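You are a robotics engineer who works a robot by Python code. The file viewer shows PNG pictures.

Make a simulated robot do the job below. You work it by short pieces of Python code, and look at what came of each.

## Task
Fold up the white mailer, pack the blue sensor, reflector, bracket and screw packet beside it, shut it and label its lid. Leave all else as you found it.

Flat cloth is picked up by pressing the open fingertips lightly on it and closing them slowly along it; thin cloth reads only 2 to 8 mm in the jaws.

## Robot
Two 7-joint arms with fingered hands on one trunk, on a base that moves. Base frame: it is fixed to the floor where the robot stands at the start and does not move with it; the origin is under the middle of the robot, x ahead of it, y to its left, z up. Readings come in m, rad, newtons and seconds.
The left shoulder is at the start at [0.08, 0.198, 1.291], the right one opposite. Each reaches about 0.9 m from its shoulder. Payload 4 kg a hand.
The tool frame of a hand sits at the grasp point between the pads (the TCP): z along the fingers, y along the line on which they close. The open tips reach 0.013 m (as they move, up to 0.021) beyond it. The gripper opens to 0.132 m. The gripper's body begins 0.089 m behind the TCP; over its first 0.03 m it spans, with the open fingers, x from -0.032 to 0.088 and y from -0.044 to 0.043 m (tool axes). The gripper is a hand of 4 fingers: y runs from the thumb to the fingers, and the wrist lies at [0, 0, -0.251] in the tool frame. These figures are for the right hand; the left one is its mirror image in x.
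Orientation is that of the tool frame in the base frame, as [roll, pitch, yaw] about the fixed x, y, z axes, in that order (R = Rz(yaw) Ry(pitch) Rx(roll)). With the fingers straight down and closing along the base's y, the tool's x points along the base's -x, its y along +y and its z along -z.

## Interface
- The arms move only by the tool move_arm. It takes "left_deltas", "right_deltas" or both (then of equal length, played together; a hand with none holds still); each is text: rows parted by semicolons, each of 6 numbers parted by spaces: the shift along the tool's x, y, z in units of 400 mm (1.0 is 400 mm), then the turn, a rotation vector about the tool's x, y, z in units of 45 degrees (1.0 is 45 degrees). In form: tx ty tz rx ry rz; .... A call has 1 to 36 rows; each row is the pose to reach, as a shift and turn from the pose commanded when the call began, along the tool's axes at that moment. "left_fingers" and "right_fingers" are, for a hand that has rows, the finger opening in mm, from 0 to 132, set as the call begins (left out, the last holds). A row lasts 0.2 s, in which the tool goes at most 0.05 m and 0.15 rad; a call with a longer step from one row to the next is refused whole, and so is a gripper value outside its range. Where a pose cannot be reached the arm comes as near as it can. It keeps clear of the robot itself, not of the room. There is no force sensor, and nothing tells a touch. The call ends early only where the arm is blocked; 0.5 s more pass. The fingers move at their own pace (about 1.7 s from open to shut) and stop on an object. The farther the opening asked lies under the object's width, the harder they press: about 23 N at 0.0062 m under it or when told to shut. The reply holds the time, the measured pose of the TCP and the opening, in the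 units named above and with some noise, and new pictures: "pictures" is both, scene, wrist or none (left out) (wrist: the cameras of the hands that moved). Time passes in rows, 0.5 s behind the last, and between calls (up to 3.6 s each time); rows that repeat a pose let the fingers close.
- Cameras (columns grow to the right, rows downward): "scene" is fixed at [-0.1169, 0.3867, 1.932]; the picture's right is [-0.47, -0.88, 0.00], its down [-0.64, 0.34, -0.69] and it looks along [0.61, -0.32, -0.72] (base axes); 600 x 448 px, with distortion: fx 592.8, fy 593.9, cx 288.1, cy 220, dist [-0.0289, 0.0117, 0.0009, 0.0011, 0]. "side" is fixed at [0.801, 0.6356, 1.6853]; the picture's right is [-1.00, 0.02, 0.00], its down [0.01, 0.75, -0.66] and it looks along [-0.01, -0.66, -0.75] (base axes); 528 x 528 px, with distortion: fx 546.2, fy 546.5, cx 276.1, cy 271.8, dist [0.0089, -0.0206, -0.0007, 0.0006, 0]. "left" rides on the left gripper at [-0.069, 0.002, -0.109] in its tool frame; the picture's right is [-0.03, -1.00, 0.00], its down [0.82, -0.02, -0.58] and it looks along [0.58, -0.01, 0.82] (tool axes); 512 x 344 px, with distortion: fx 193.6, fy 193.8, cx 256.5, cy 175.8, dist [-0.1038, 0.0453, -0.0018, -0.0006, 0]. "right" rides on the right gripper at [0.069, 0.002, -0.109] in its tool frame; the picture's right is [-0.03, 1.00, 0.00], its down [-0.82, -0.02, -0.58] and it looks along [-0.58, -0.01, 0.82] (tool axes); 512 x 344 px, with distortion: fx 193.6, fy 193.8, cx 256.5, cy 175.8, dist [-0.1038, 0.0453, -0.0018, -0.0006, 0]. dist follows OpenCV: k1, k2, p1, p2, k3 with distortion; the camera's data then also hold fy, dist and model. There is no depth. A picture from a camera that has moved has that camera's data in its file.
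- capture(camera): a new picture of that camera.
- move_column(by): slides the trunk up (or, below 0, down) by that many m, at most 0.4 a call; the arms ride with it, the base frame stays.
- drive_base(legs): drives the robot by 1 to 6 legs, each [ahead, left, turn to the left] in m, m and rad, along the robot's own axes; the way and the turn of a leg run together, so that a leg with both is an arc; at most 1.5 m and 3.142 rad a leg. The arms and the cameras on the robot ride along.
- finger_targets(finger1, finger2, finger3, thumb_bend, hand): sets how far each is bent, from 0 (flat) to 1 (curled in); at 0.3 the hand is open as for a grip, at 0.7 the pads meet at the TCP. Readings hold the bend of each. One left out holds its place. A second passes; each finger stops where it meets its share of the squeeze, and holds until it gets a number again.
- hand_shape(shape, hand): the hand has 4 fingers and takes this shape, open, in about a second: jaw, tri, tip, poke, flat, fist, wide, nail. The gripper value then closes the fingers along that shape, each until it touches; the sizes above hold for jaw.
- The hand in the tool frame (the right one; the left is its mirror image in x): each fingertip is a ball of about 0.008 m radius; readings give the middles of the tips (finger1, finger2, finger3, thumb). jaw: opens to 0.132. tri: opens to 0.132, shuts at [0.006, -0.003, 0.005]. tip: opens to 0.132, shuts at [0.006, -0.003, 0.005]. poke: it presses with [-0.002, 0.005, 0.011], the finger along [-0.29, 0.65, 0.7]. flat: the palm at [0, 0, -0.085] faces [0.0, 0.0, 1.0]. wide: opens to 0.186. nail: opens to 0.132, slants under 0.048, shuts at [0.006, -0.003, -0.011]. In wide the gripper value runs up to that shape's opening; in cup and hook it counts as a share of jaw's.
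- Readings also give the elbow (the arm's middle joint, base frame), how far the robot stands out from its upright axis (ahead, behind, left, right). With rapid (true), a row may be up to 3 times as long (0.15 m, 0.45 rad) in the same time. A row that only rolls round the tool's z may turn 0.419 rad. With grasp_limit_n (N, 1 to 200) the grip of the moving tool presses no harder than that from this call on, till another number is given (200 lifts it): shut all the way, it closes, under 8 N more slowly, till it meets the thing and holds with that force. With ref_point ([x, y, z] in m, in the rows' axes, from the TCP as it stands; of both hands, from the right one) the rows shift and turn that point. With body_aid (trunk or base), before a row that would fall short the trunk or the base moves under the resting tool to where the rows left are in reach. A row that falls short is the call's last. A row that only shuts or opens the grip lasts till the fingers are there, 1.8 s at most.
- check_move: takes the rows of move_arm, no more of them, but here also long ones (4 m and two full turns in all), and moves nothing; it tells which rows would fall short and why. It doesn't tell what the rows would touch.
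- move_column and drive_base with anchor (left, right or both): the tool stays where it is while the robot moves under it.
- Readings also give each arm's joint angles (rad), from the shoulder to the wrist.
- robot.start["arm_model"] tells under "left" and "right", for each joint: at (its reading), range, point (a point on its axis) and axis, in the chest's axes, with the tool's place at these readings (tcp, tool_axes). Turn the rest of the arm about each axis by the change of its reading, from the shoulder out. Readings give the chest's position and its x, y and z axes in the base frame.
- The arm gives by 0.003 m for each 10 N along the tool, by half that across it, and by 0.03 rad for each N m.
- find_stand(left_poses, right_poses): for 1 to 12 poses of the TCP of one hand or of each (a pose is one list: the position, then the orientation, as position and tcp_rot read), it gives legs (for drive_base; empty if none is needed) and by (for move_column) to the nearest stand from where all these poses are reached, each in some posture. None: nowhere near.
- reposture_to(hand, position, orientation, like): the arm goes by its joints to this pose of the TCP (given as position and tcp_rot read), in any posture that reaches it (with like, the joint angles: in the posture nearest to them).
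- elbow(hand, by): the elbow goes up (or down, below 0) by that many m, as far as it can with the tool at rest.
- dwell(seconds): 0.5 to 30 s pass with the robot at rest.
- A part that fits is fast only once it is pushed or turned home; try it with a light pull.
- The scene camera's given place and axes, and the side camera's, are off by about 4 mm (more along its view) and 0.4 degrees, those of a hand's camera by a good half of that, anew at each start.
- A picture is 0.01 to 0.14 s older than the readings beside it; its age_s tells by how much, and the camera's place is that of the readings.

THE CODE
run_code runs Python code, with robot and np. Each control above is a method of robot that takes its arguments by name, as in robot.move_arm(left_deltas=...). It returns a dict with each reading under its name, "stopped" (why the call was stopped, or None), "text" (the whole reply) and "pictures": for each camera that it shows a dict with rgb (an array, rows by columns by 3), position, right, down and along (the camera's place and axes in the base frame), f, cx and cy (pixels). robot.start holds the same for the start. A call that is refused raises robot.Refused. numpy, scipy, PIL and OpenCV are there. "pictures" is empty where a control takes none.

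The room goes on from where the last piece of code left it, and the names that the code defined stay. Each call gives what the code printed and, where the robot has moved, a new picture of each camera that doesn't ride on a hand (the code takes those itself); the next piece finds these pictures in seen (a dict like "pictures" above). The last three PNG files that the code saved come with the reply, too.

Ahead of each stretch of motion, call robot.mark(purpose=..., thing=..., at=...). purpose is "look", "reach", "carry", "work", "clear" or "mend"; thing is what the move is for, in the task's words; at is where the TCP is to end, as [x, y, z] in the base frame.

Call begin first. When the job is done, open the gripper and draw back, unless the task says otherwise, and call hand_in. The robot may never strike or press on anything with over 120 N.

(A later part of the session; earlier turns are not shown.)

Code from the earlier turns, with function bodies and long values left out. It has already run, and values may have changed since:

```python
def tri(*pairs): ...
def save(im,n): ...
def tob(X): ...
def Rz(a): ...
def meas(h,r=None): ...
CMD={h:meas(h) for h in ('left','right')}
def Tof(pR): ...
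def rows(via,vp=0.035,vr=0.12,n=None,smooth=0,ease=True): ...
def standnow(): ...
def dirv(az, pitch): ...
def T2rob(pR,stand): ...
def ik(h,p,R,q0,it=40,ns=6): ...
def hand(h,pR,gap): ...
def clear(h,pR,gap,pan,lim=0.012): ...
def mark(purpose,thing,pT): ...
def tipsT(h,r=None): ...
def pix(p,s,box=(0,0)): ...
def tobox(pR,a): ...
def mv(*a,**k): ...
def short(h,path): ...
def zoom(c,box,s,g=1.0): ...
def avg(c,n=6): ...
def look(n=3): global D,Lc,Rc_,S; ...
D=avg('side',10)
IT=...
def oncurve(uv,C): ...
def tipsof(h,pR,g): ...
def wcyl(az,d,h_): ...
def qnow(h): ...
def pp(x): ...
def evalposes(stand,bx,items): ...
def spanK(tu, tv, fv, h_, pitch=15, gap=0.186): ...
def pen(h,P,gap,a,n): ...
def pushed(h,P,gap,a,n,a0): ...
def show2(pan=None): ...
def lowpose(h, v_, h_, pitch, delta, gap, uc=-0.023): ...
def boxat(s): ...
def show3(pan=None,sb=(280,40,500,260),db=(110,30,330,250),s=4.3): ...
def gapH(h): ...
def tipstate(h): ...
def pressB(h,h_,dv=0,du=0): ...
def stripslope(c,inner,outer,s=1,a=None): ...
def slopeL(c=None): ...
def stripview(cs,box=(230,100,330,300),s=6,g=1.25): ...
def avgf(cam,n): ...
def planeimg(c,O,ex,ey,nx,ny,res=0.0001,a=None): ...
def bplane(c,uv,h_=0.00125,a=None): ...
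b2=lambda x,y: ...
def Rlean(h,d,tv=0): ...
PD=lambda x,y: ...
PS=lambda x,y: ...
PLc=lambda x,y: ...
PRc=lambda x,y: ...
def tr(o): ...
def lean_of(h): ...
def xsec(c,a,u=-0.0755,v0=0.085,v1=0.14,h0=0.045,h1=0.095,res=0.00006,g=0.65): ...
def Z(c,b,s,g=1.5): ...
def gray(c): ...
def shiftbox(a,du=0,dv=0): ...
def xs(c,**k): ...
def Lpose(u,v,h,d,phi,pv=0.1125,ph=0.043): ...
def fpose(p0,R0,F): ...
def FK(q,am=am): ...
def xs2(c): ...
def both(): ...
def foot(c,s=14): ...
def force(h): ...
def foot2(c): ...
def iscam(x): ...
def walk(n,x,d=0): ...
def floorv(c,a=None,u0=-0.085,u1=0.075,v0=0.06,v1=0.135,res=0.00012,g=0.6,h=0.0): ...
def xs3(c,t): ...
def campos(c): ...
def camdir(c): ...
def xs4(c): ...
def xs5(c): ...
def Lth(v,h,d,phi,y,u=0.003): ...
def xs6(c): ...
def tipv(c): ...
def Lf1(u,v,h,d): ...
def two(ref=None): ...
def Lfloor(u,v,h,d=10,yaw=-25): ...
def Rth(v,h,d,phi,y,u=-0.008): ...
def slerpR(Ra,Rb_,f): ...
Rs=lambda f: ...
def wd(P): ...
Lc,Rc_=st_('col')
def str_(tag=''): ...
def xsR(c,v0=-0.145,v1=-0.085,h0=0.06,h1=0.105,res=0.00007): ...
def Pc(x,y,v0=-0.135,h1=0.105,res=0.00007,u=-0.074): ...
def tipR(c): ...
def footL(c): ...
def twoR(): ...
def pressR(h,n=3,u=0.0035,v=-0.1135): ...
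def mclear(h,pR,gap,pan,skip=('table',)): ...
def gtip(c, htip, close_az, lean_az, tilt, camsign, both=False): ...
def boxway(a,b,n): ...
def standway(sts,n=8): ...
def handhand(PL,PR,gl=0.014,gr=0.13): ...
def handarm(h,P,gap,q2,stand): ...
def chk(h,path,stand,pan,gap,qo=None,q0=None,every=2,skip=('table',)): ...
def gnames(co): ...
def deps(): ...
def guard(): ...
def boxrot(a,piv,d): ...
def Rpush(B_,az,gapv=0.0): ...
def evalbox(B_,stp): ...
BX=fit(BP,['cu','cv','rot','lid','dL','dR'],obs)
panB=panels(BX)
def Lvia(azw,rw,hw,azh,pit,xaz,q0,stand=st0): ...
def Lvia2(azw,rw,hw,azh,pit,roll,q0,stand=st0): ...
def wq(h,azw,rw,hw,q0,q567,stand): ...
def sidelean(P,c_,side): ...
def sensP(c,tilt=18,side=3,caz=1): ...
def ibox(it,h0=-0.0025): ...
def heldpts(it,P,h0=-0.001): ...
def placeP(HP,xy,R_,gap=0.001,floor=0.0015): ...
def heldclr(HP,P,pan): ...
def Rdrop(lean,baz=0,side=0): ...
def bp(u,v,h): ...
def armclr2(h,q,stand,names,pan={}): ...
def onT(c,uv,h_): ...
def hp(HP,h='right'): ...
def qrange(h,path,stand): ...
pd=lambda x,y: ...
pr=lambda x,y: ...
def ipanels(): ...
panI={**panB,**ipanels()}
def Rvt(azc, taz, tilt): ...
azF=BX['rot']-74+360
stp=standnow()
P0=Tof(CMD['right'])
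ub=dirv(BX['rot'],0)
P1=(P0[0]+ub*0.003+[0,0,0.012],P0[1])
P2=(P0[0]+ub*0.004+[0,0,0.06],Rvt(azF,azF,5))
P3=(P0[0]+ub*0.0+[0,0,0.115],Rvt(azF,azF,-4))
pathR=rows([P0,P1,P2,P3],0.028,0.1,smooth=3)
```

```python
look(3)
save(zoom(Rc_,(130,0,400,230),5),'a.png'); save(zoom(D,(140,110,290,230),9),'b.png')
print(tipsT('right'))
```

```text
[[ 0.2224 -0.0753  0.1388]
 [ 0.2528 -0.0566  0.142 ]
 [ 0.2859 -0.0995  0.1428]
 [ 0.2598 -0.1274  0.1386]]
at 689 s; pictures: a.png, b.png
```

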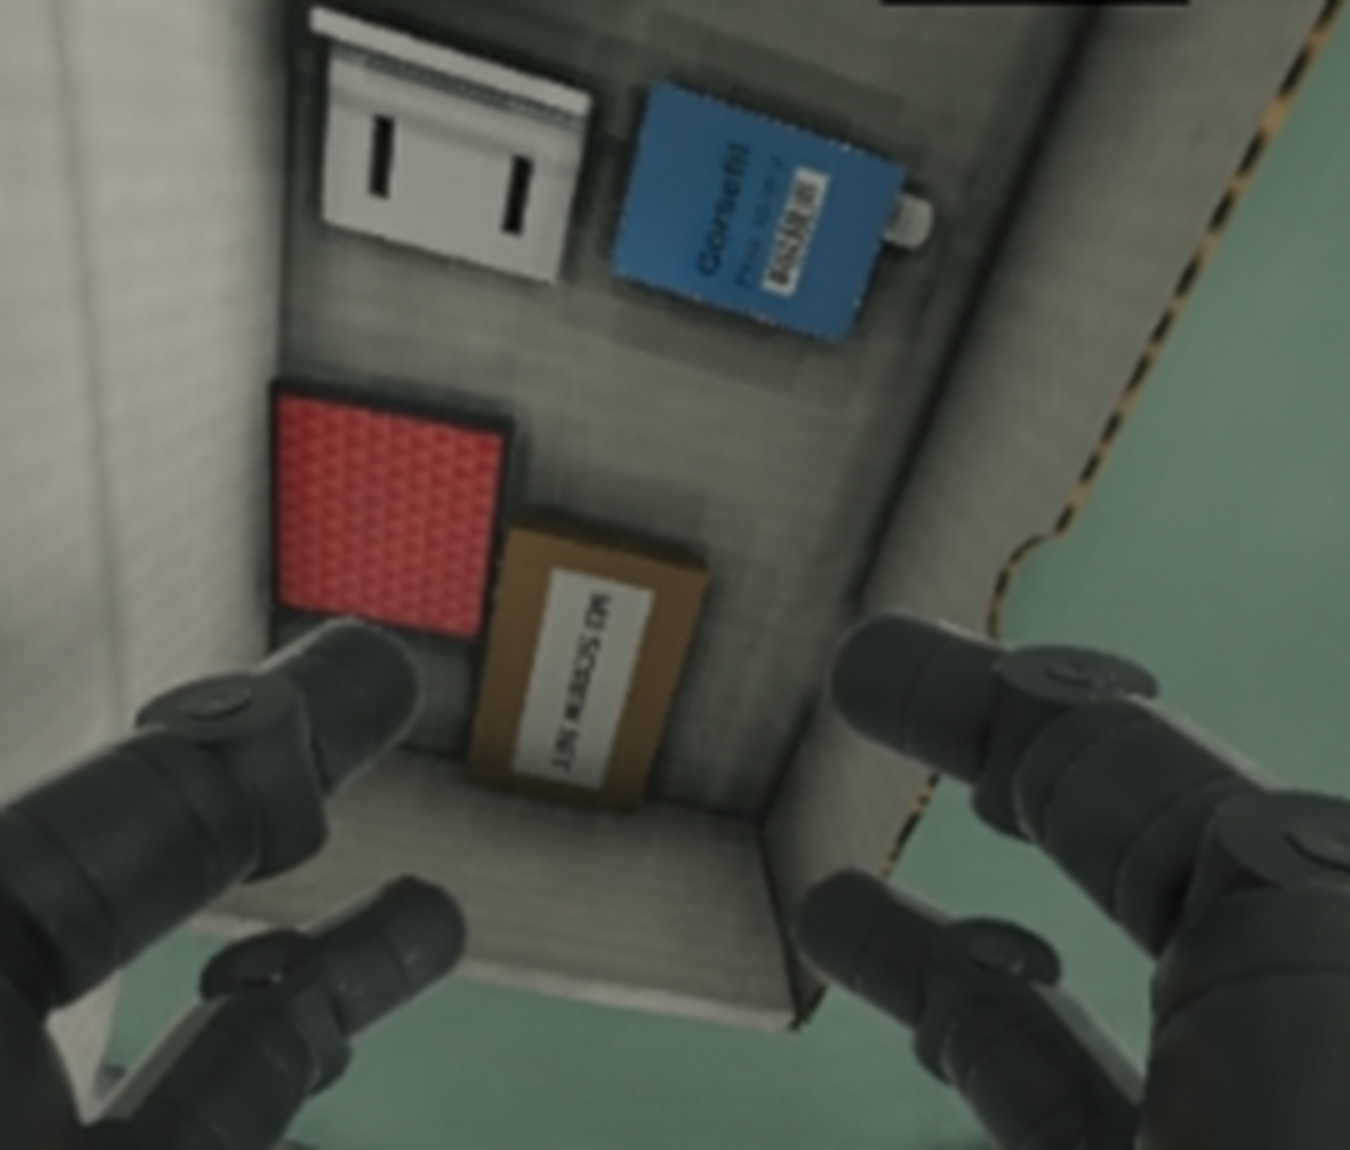

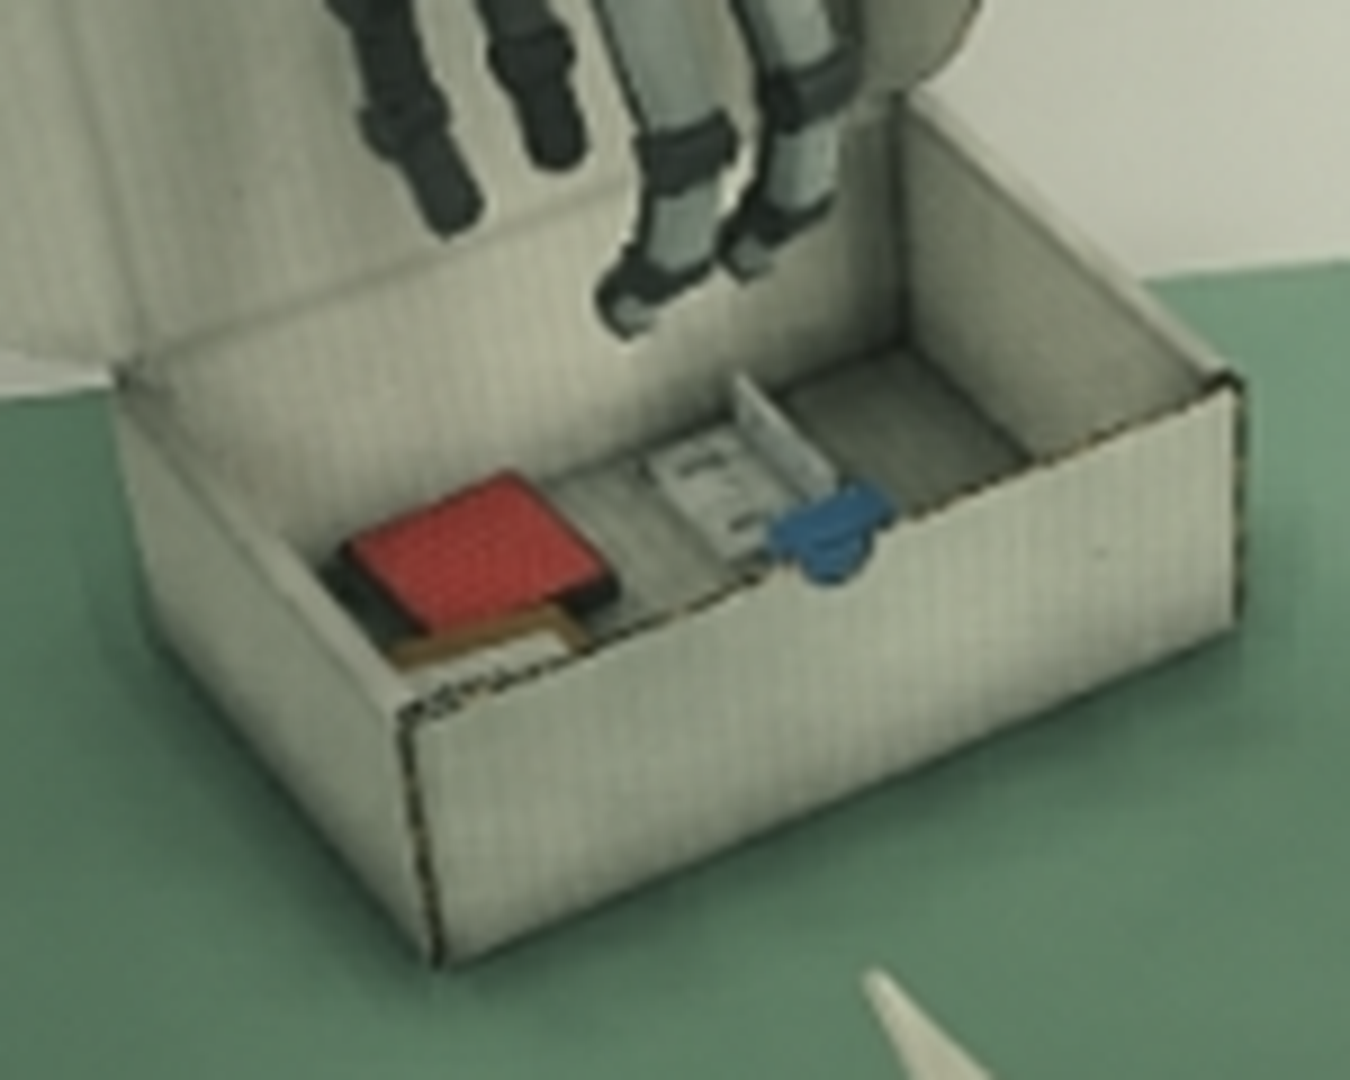

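```python
print(IT.keys()); print(IT.get('packet'))
def zb(x,y,h,c=None,s=5,o=(130,0)):
    return np.round(tobox((onT(c or Rc_,pix((x,y),s,o),h),np.eye(3)),BX)[0],4)
for h in (0.012,0.016,0.02):
    print(h,[zb(*p,h)[:2].tolist() for p in [(512,525),(710,565),(640,810),(468,775)]])
print('floor line',[zb(*p,0.003)[:2].tolist() for p in [(410,748),(460,757),(665,800),(762,822)]])
print('wall top',[zb(*p,0.081)[:2].tolist() for p in [(470,975),(790,1025)]])
Rc_=avg('right',6)
im=zoom(Rc_,(190,90,300,190),12); save(np.clip(im*1.8,0,255).astype(np.uint8),'a.png')
```

```text
dict_keys(['sensor', 'bracket', 'reflector', 'packet'])
{'c': array([0.4755, 0.5388]), 'ang': np.float64(50.543022133097), 'sz': (0.076, 0.05, 0.013)}
0.012 [[0.0178, 0.0345], [-0.0321, 0.0322], [-0.0343, 0.1093], [0.0173, 0.1096]]
0.016 [[0.0177, 0.0331], [-0.0314, 0.0307], [-0.0335, 0.1066], [0.0172, 0.1069]]
0.02 [[0.0176, 0.0316], [-0.0307, 0.0293], [-0.0327, 0.1038], [0.017, 0.1042]]
floor line [[0.0357, 0.1106], [0.0208, 0.1101], [-0.0424, 0.1099], [-0.0741, 0.1103]]
wall top [[0.0064, 0.1199], [-0.0756, 0.1176]]
at 689 s; pictures: a.png
```

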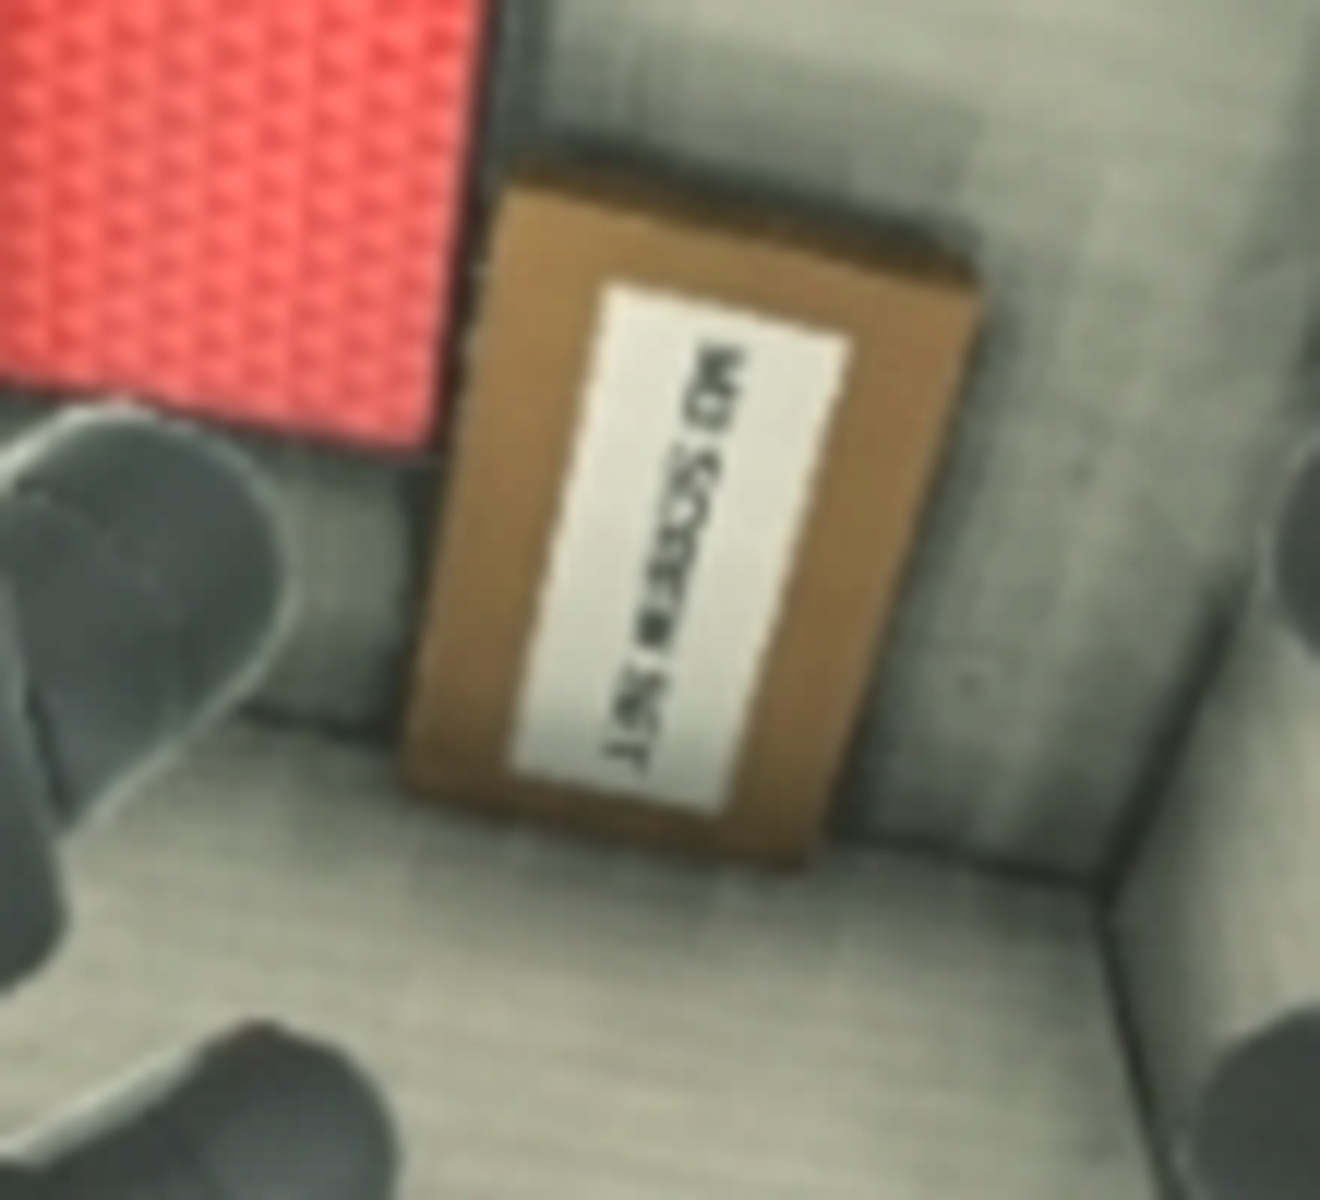

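```python
print(IT)
def tz(a,b):
    X=tri([(Rc_,pix(a,5,(130,0))),(D,pix(b,9,(140,110)))])
    return X
for a,b in [((278,395),(507,472)),((505,432),(612,572)),((280,602),(350,545)),((512,525),(548,603))]:
    try:
        X=tz(a,b); print(X)
    except Exception as e: print(e)
print([zb(*p,0.012)[:2].tolist() for p in [(272,380),(515,420),(490,645),(272,608)]])
```

```text
{'sensor': {'c': array([ 0.491, -0.157]), 'ang': 1, 'sz': (0.034, 0.054, 0.019)}, 'bracket': {'c': array([0.4485, 0.0713]), 'ang': 13.7, 'sz': (0.05, 0.034, 0.017)}, 'reflector': {'c': array([0.3765, 0.4636]), 'ang': 2.7, 'sz': (0.058, 0.059, 0.01)}, 'packet': {'c': array([0.4755, 0.5388]), 'ang': np.float64(50.543022133097), 'sz': (0.076, 0.05, 0.013)}}
setting an array element with a sequence. The requested array has an inhomogeneous shape after 3 dimensions. The detected shape was (1, 1, 2) + inhomogeneous part.
setting an array element with a sequence. The requested array has an inhomogeneous shape after 3 dimensions. The detected shape was (1, 1, 2) + inhomogeneous part.
setting an array element with a sequence. The requested array has an inhomogeneous shape after 3 dimensions. The detected shape was (1, 1, 2) + inhomogeneous part.
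setting an array element with a sequence. The requested array has an inhomogeneous shape after 3 dimensions. The detected shape was (1, 1, 2) + inhomogeneous part.
[[0.0769, 0.0145], [0.0216, 0.0101], [0.0177, 0.0675], [0.0748, 0.0708]]
at 689 s; pictures: none, as the robot has not moved
```

```python
def tz(a,b):
    X,e=tri((Rc_,pix(a,5,(130,0))),(D,pix(b,9,(140,110))))
    return np.round(tobox((tob(X),np.eye(3)),BX)[0],4),e
for a,b in [((278,395),(507,472)),((505,432),(612,572)),((280,602),(350,545)),((512,525),(548,603)),((762,822),(0,0))][:4]:
    print(tz(a,b))
# candidates for the squeeze-and-slide
def Rbox(azc,tilt): return Rz(BX['rot'])@Rvt(azc,azc,tilt)
for azc,tilt,u,v,g in [(-90,5,-0.012,0.066,0.07),(-90,0,-0.012,0.068,0.07),(-90,3,-0.008,0.068,0.066),(-90,8,-0.008,0.064,0.066)]:
    P=(bp(u,v,0.0255),Rbox(azc,tilt))
    q,e=ik('right',*T2rob(P,stp),qnow('right'))
    X,r_,k_=hand('right',P,g); tp=X[k_==0]
    print(azc,tilt,'e%.4f'%e,np.round(q,2),clear('right',P,g,panB,0.015),[np.round(tobox((x,np.eye(3)),BX)[0],3).tolist() for x in tp])
```

```text
(array([0.0755, 0.0176, 0.0085]), [0.0011, 0.0011])
(array([0.0231, 0.0138, 0.0077]), [0.0008, 0.0008])
(array([0.0716, 0.0677, 0.0094]), [0.0025, 0.0025])
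(array([0.0177, 0.0349, 0.0103]), [0.0003, 0.0003])
-90 5 e0.0000 [ 0.15 -0.33  1.01  1.15  0.9  -2.44 -1.17] ['base/tip 10', 'F/fing 7', 'eFL/fing 14', 'iL/fing 9', 'table/tip 13'] [[-0.055, 0.048, 0.022], [0.031, 0.048, 0.022], [-0.055, 0.083, 0.019], [0.031, 0.083, 0.019]]
-90 0 e0.0000 [ 0.18 -0.36  0.95  1.28  0.89 -2.38 -1.24] ['base/tip 11', 'F/fing 7', 'iL/fing 13', 'table/tip 15'] [[-0.055, 0.05, 0.02], [0.031, 0.05, 0.02], [-0.055, 0.086, 0.02], [0.031, 0.086, 0.02]]
-90 3 e0.0000 [ 0.17 -0.33  0.98  1.19  0.89 -2.42 -1.21] ['base/tip 10', 'F/fing 12', 'eFL/fing 15', 'iL/fing 9', 'table/tip 14'] [[-0.049, 0.05, 0.021], [0.033, 0.05, 0.021], [-0.049, 0.086, 0.02], [0.033, 0.086, 0.02]]
-90 8 e0.0000 [ 0.15 -0.31  1.04  1.06  0.9  -2.48 -1.15] ['base/tip 9', 'F/fing 12', 'eFL/fing 13', 'eBL/fing 14', 'iL/fing 8', 'table/tip 13'] [[-0.049, 0.045, 0.023], [0.033, 0.045, 0.023], [-0.049, 0.081, 0.018], [0.033, 0.081, 0.018]]
at 689 s; pictures: none, as the robot has not moved
```

```python
P0=Tof(CMD['right'])
Ra=Rbox(-90,4)
Pa=(bp(-0.008,0.060,0.112),Rbox(-88,2)); Pb=(bp(-0.008,0.067,0.06),Ra); Pc=(bp(-0.008,0.067,0.0262),Ra)
pathR=rows([P0,Pa,Pb,Pc],0.024,0.1,smooth=3)
q=chk('right',pathR,stp,panB,0.066,every=1)
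print(short('right',pathR))
```

```text
0 [ 0.261 -0.089  0.139] e0.000 [0.3, -0.7, 1.5, 1.2, 1.2, -2.7, -1.3] d0.35 (0.037, 'lid/fing') {} 
1 [ 0.273 -0.084  0.127] e0.000 [0.2, -0.6, 1.5, 1.1, 1.1, -2.7, -1.2] d0.37 (0.036, 'lid/fing') {} 
2 [ 0.285 -0.08   0.115] e0.000 [0.2, -0.5, 1.4, 1.1, 1.1, -2.6, -1.1] d0.39 (0.034, 'F/tip') {} 
3 [ 0.291 -0.078  0.093] e0.000 [0.2, -0.5, 1.3, 1.1, 1.0, -2.6, -1.1] d0.41 (0.021, 'iL/tip') {} 
4 [ 0.294 -0.077  0.07 ] e0.000 [0.2, -0.4, 1.2, 1.1, 1.0, -2.5, -1.1] d0.42 (0.016, 'F/dist') {} 
5 [ 0.295 -0.076  0.047] e0.000 [0.2, -0.4, 1.1, 1.1, 0.9, -2.5, -1.2] d0.43 (0.012, 'iL/fing') {} 
6 [ 0.295 -0.076  0.033] e0.000 [0.2, -0.4, 1.1, 1.1, 0.9, -2.4, -1.2] d0.44 (0.011, 'iL/fing') {} 
7 [ 0.295 -0.076  0.026] e0.000 [0.2, -0.4, 1.0, 1.1, 0.9, -2.4, -1.2] d0.44 (0.01, 'iL/fing') {} 
every row is in reach
at 689 s; pictures: scene, side
```

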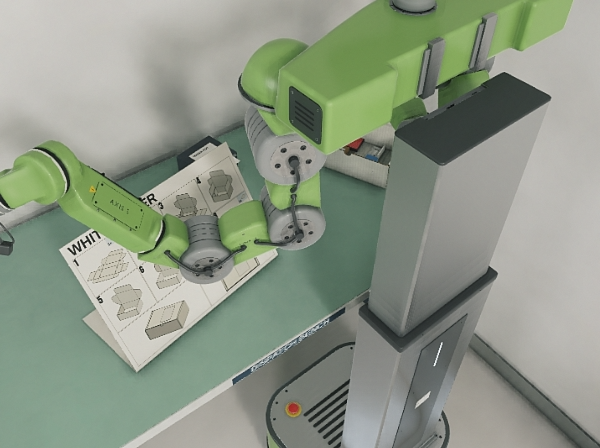

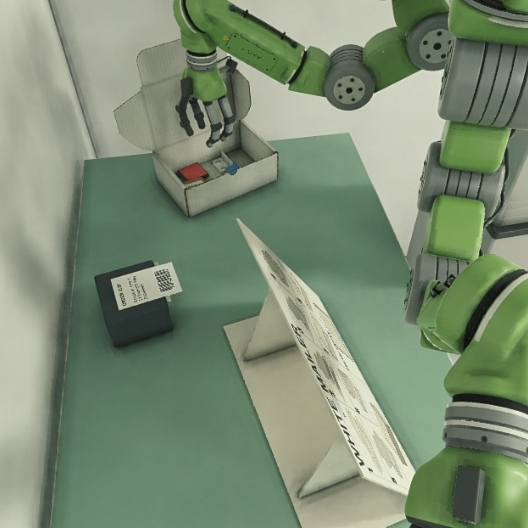

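```python
Pa=(bp(-0.007,0.060,0.112),Rbox(-88,2)); Pb=(bp(-0.007,0.067,0.06),Ra); Pc=(bp(-0.007,0.067,0.0265),Ra)
pathR=rows([P0,Pa,Pb,Pc],0.024,0.1,smooth=3)
mark('mend','screw packet',Pc[0])
r=mv(R=pathR,rf=65)
look(3); show3(panB)
print(np.round([tobox((x,np.eye(3)),BX)[0] for x in tipsT('right')],4))
```

```text
TEXT ["right joints allow a turn about the tool's z of: [4.363, -2.094]"]
rows 8 clock 691.0
right T [ 0.2961 -0.0766  0.0269] err mm [0.6 0.8 0.4] deg [ 0.   0.  -0.1] open 0.0643 q [0.162, -0.38, 1.105, 1.073, 0.845, -2.358, -1.236]
[[-0.047   0.0502  0.0238]
 [-0.0471  0.0857  0.0199]
 [ 0.0332  0.0858  0.0202]
 [ 0.0325  0.0483  0.024 ]]
at 691 s; pictures: scene, side, a.png, b.png
```

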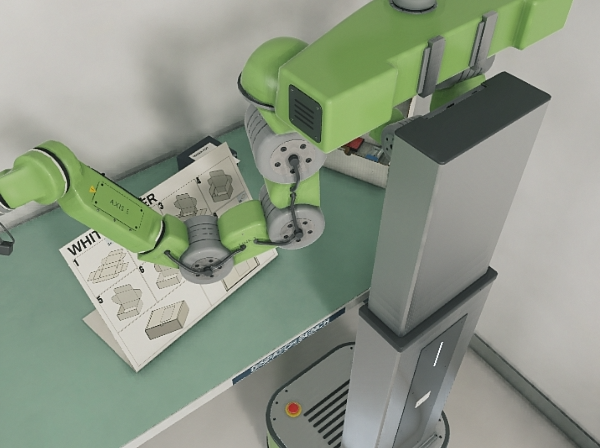

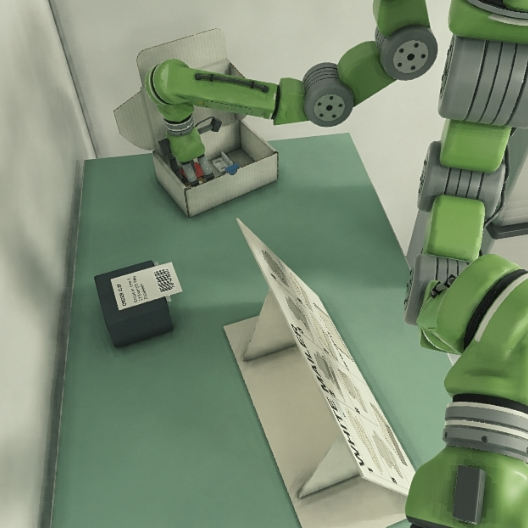

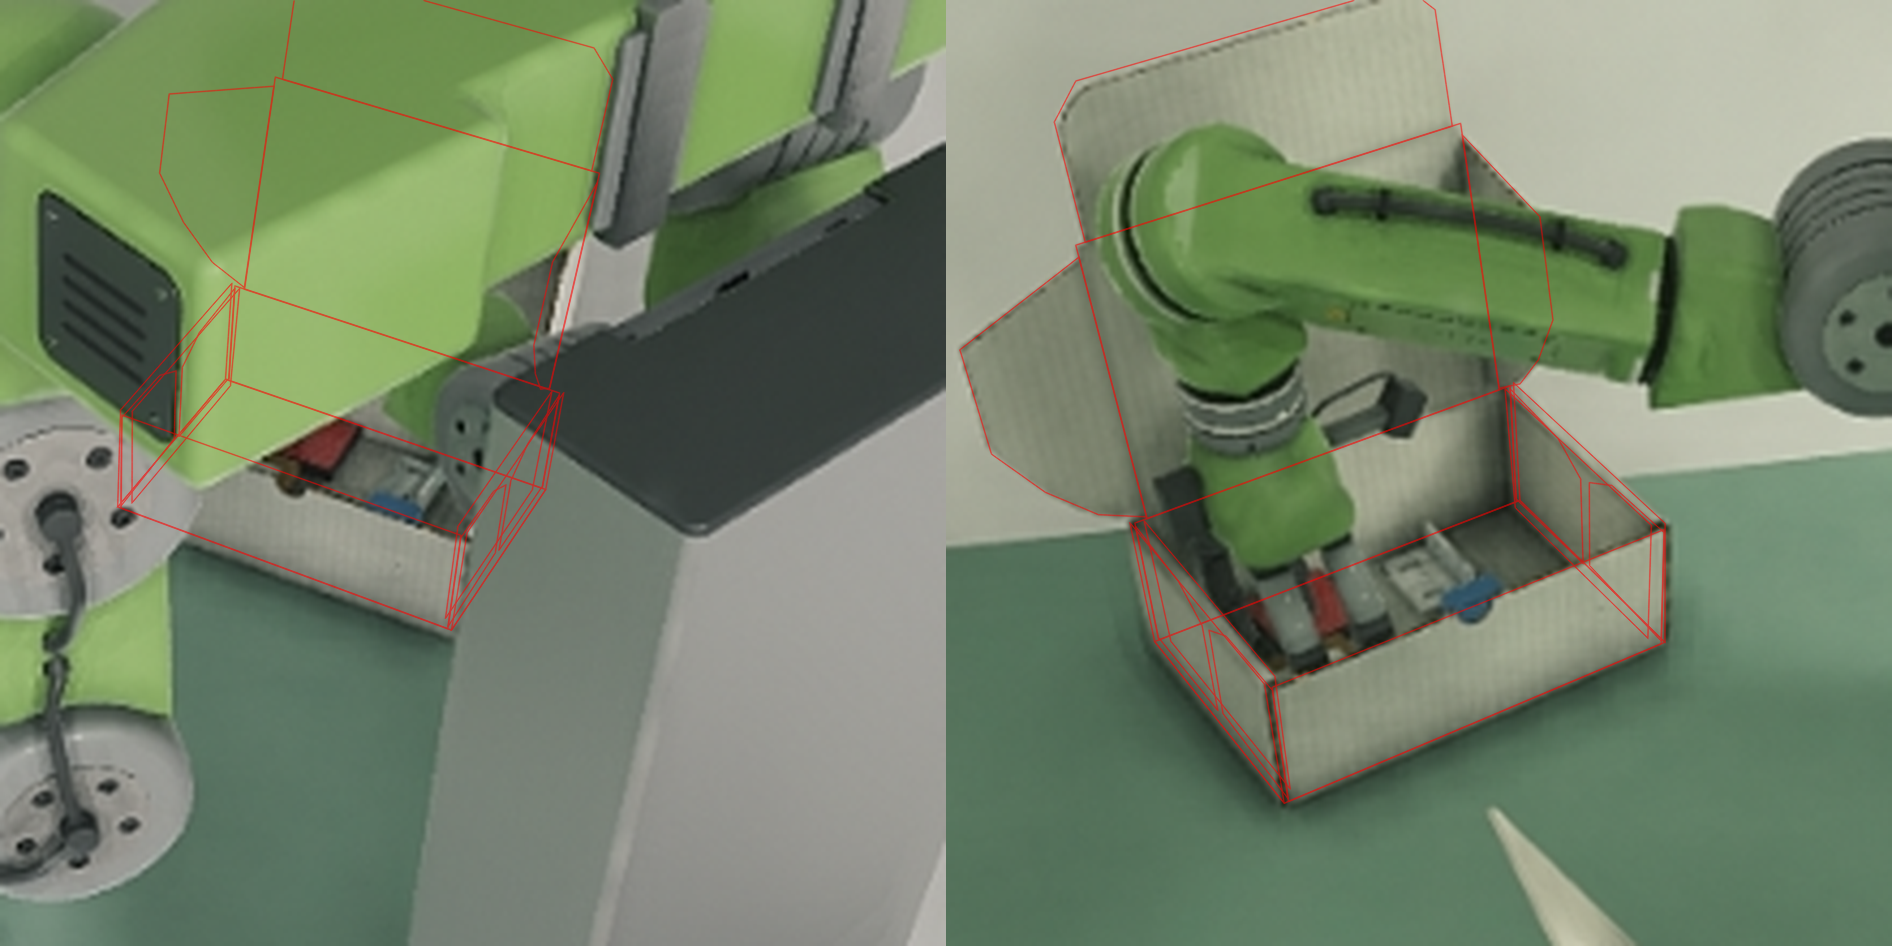

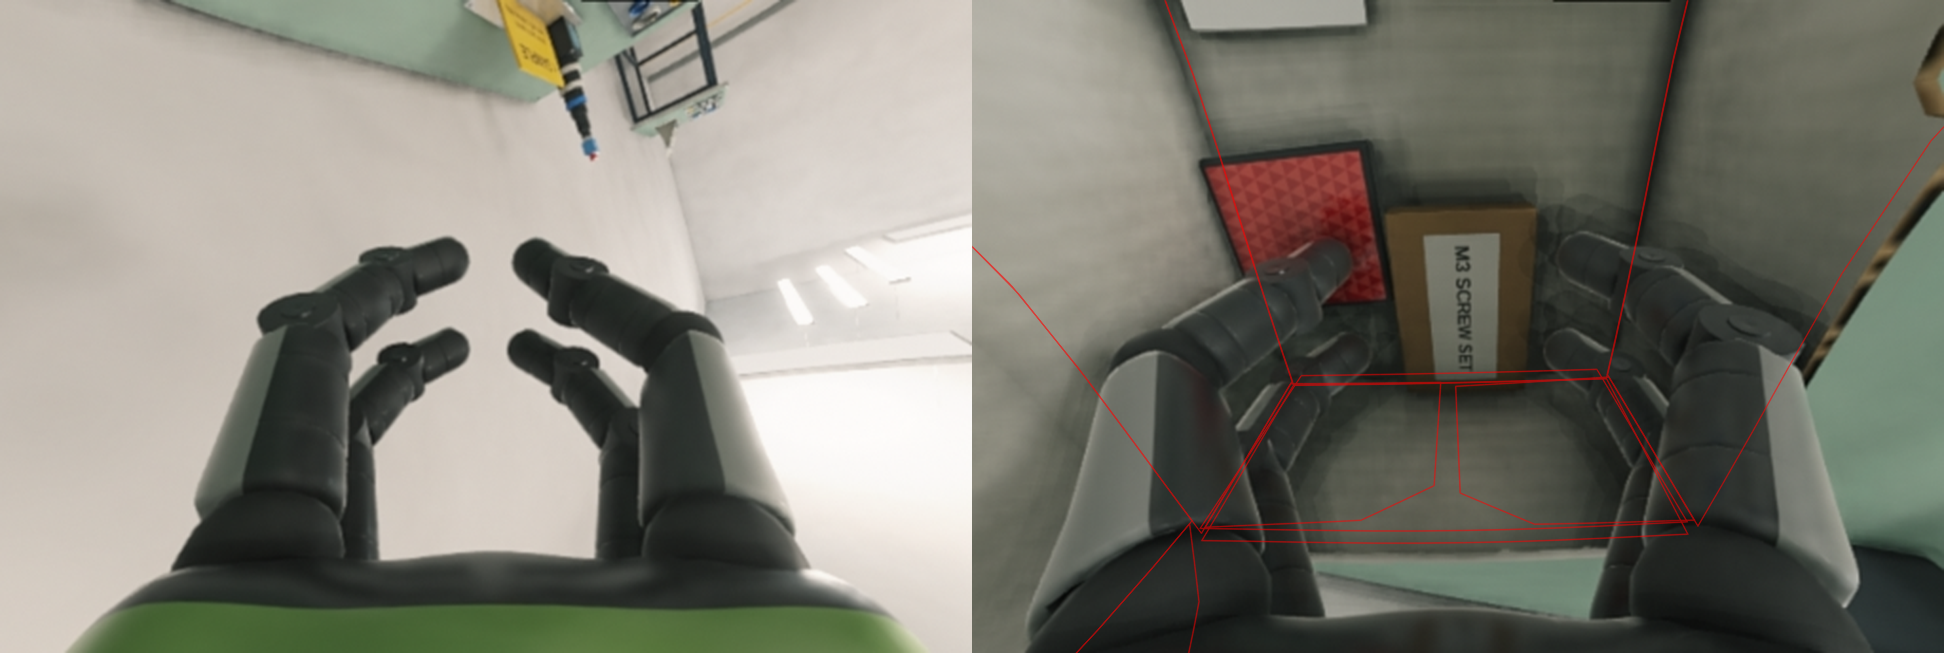

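```python
def zb2(x,y,h): return tobox((onT(Rc_,PRc(x,y)[1] if isinstance(PRc(x,y),tuple) and isinstance(PRc(x,y)[0],dict) else PRc(x,y),h),np.eye(3)),BX)[0]
for h in (0.008,0.011,0.014,0.017):
    a,b=zb2(1388,211,h),zb2(1535,207,h); c_,d_=zb2(1200,160,h),zb2(1371,141,h)
    print(h,np.round(a,4),np.round(b,4),round(np.linalg.norm(a-b),4),'| refl',np.round(c_,4),np.round(d_,4),round(np.linalg.norm(c_-d_),4))
print([zb(*p,0.014)[:2].tolist() for p in []])
```

```text
0.008 [0.0173 0.0339 0.008 ] [-0.0346  0.0339  0.008 ] 0.0519 | refl [0.0798 0.0138 0.008 ] [0.0202 0.0111 0.008 ] 0.0597
0.011 [0.0167 0.0332 0.011 ] [-0.034   0.0332  0.011 ] 0.0507 | refl [0.0778 0.0136 0.011 ] [0.0195 0.0109 0.011 ] 0.0583
0.014 [0.0161 0.0325 0.014 ] [-0.0335  0.0326  0.014 ] 0.0495 | refl [0.0758 0.0134 0.014 ] [0.0189 0.0108 0.014 ] 0.057
0.017 [0.0155 0.0319 0.017 ] [-0.0329  0.0319  0.017 ] 0.0484 | refl [0.0738 0.0132 0.017 ] [0.0182 0.0107 0.017 ] 0.0556
[]
at 691 s; pictures: none, as the robot has not moved
```

```python
P0=Tof(CMD['right'])
Pd=(bp(-0.0085,0.066,0.0218),Rbox(-90,6))
print(clear('right',Pd,0.065,panB,0.012))
r=mv(R=rows([P0,Pd],n=2))
print(np.round([tobox((x,np.eye(3)),BX)[0] for x in tipsT('right')],4))
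Pe=(bp(-0.0105,0.041,0.0218),Pd[1])
mark('mend','screw packet',Pe[0])
r=mv(R=[Pd]*2+rows([Pd,Pe],n=4),rf=40,grasp_limit_n=8)
print(np.round([tobox((x,np.eye(3)),BX)[0] for x in tipsT('right')],4))
look(3); show3(panB)
```

```text
['base/tip 6', 'F/fing 12', 'iL/fing 8', 'table/tip 9']
TEXT ["right joints allow a turn about the tool's z of: [4.363, -2.094]"]
rows 2 clock 691.8
right T [ 0.2948 -0.0752  0.0217] err mm [ 0.7  1.2 -0.1] deg [-0.1 -0.3 -0.2] open 0.0648 q [0.148, -0.363, 1.098, 1.042, 0.834, -2.372, -1.218]
[[-0.0488  0.0495  0.0191]
 [-0.0488  0.0848  0.014 ]
 [ 0.0315  0.0847  0.0146]
 [ 0.0321  0.0474  0.0189]]
TEXT ["right joints allow a turn about the tool's z of: [4.363, -2.094]"]
rows 6 clock 694.3
right T [ 0.2711 -0.0821  0.0237] err mm [1.  1.6 1.9] deg [ 0.  -0.4 -0.1] open 0.0413 q [0.178, -0.464, 1.131, 1.121, 0.841, -2.381, -1.241]
[[-0.0359  0.0237  0.0212]
 [-0.04    0.0597  0.0167]
 [ 0.0184  0.0599  0.0166]
 [ 0.0154  0.0234  0.0217]]
at 694 s; pictures: scene, side, a.png, b.png
```

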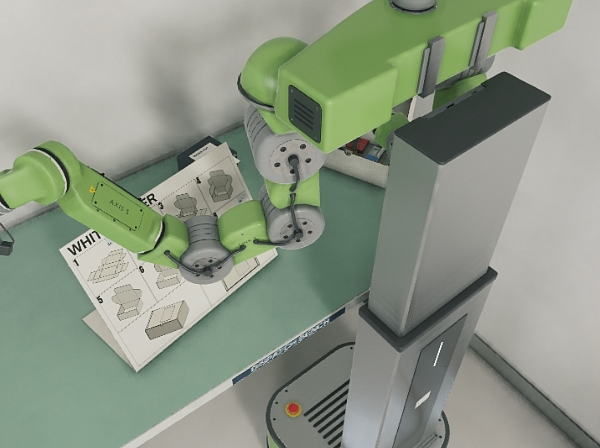

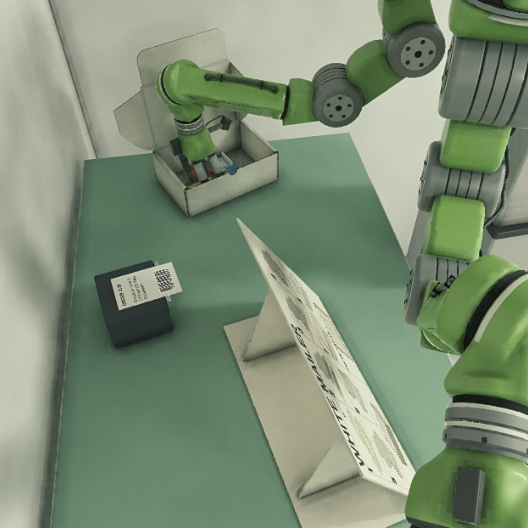

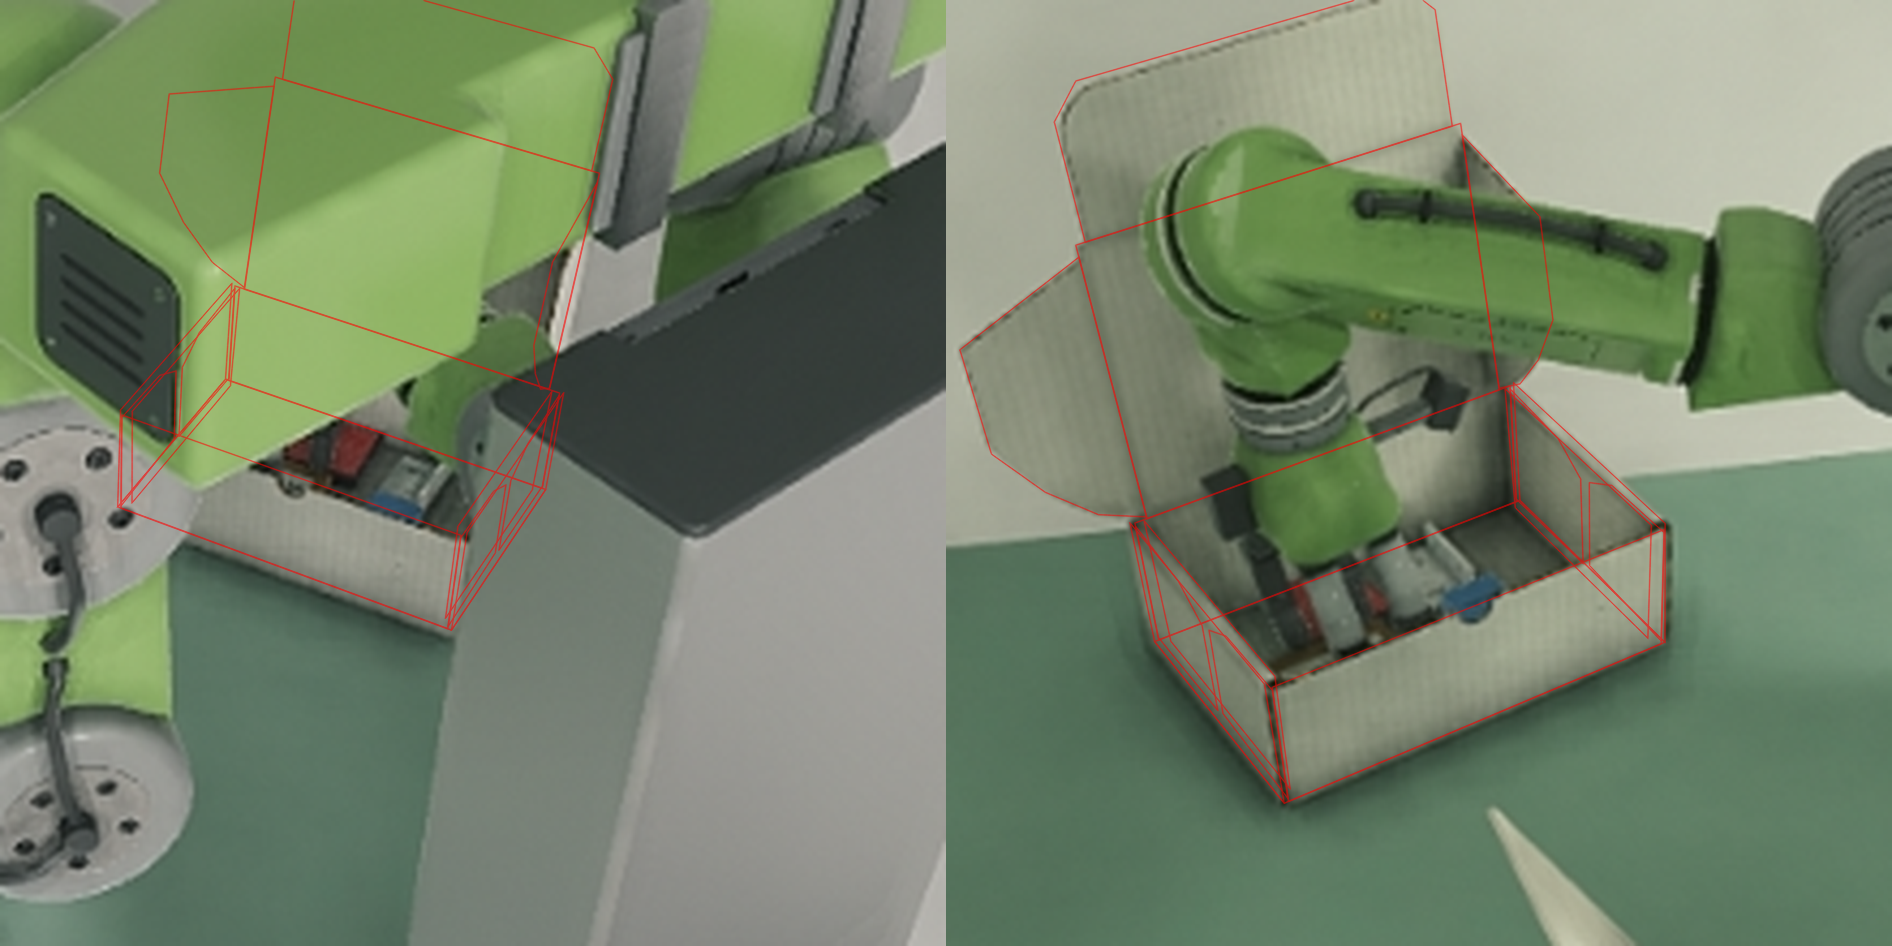

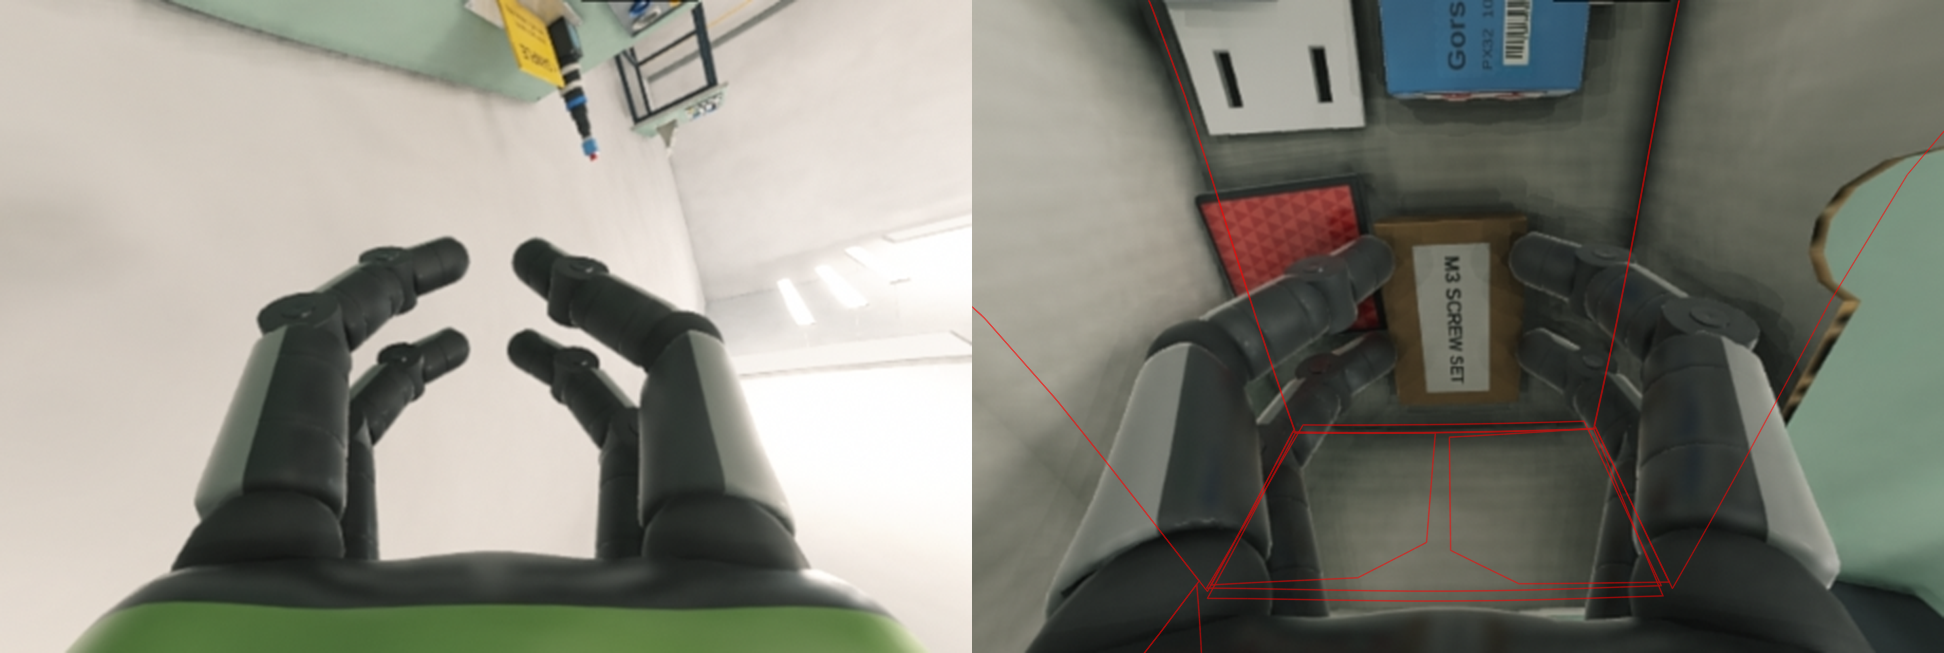

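```python
P0=Tof(CMD['right'])
P1=(bp(-0.008,0.041,0.045),Rbox(-90,5)); P2=(bp(-0.008,0.036,0.09),Rbox(-90,1)); P3=(bp(-0.015,0.03,0.135),Rbox(-90,-5))
pathR=[P0,P0]+rows([P0,P1,P2,P3],0.028,0.1,smooth=3)
q=chk('right',pathR,stp,panB,0.064,every=2)
mark('clear','screw packet',P3[0])
r=mv(R=pathR,rf=64,grasp_limit_n=200)
look(3); show3(panB)
```

```text
0 [ 0.27  -0.084  0.022] e0.000 [0.2, -0.4, 1.1, 1.1, 0.9, -2.4, -1.2] d0.43 (0.01, 'F/fing') {} 
2 [ 0.271 -0.085  0.035] e0.000 [0.2, -0.5, 1.1, 1.2, 0.9, -2.5, -1.2] d0.42 (0.012, 'F/fing') {} 
4 [ 0.267 -0.087  0.086] e0.000 [0.2, -0.6, 1.3, 1.2, 1.0, -2.6, -1.1] d0.38 (0.022, 'F/dist') {} 
6 [ 0.26  -0.084  0.127] e0.000 [0.3, -0.7, 1.4, 1.3, 1.1, -2.6, -1.1] d0.34 (0.041, 'F/tip') {} 
7 [ 0.258 -0.084  0.135] e0.000 [0.3, -0.7, 1.4, 1.3, 1.2, -2.7, -1.1] d0.34 (0.046, 'lid/fing') {} 
TEXT ["right joints allow a turn about the tool's z of: [0.0, -2.094]"]
rows 8 clock 697.3
right T [ 0.2571 -0.0815  0.1338] err mm [-1.1  2.  -1.2] deg [ 0.2 -0.2 -0.1] open 0.0634 q [0.271, -0.749, 1.487, 1.318, 1.148, -2.625, -1.105]
at 697 s; pictures: scene, side, a.png, b.png
```

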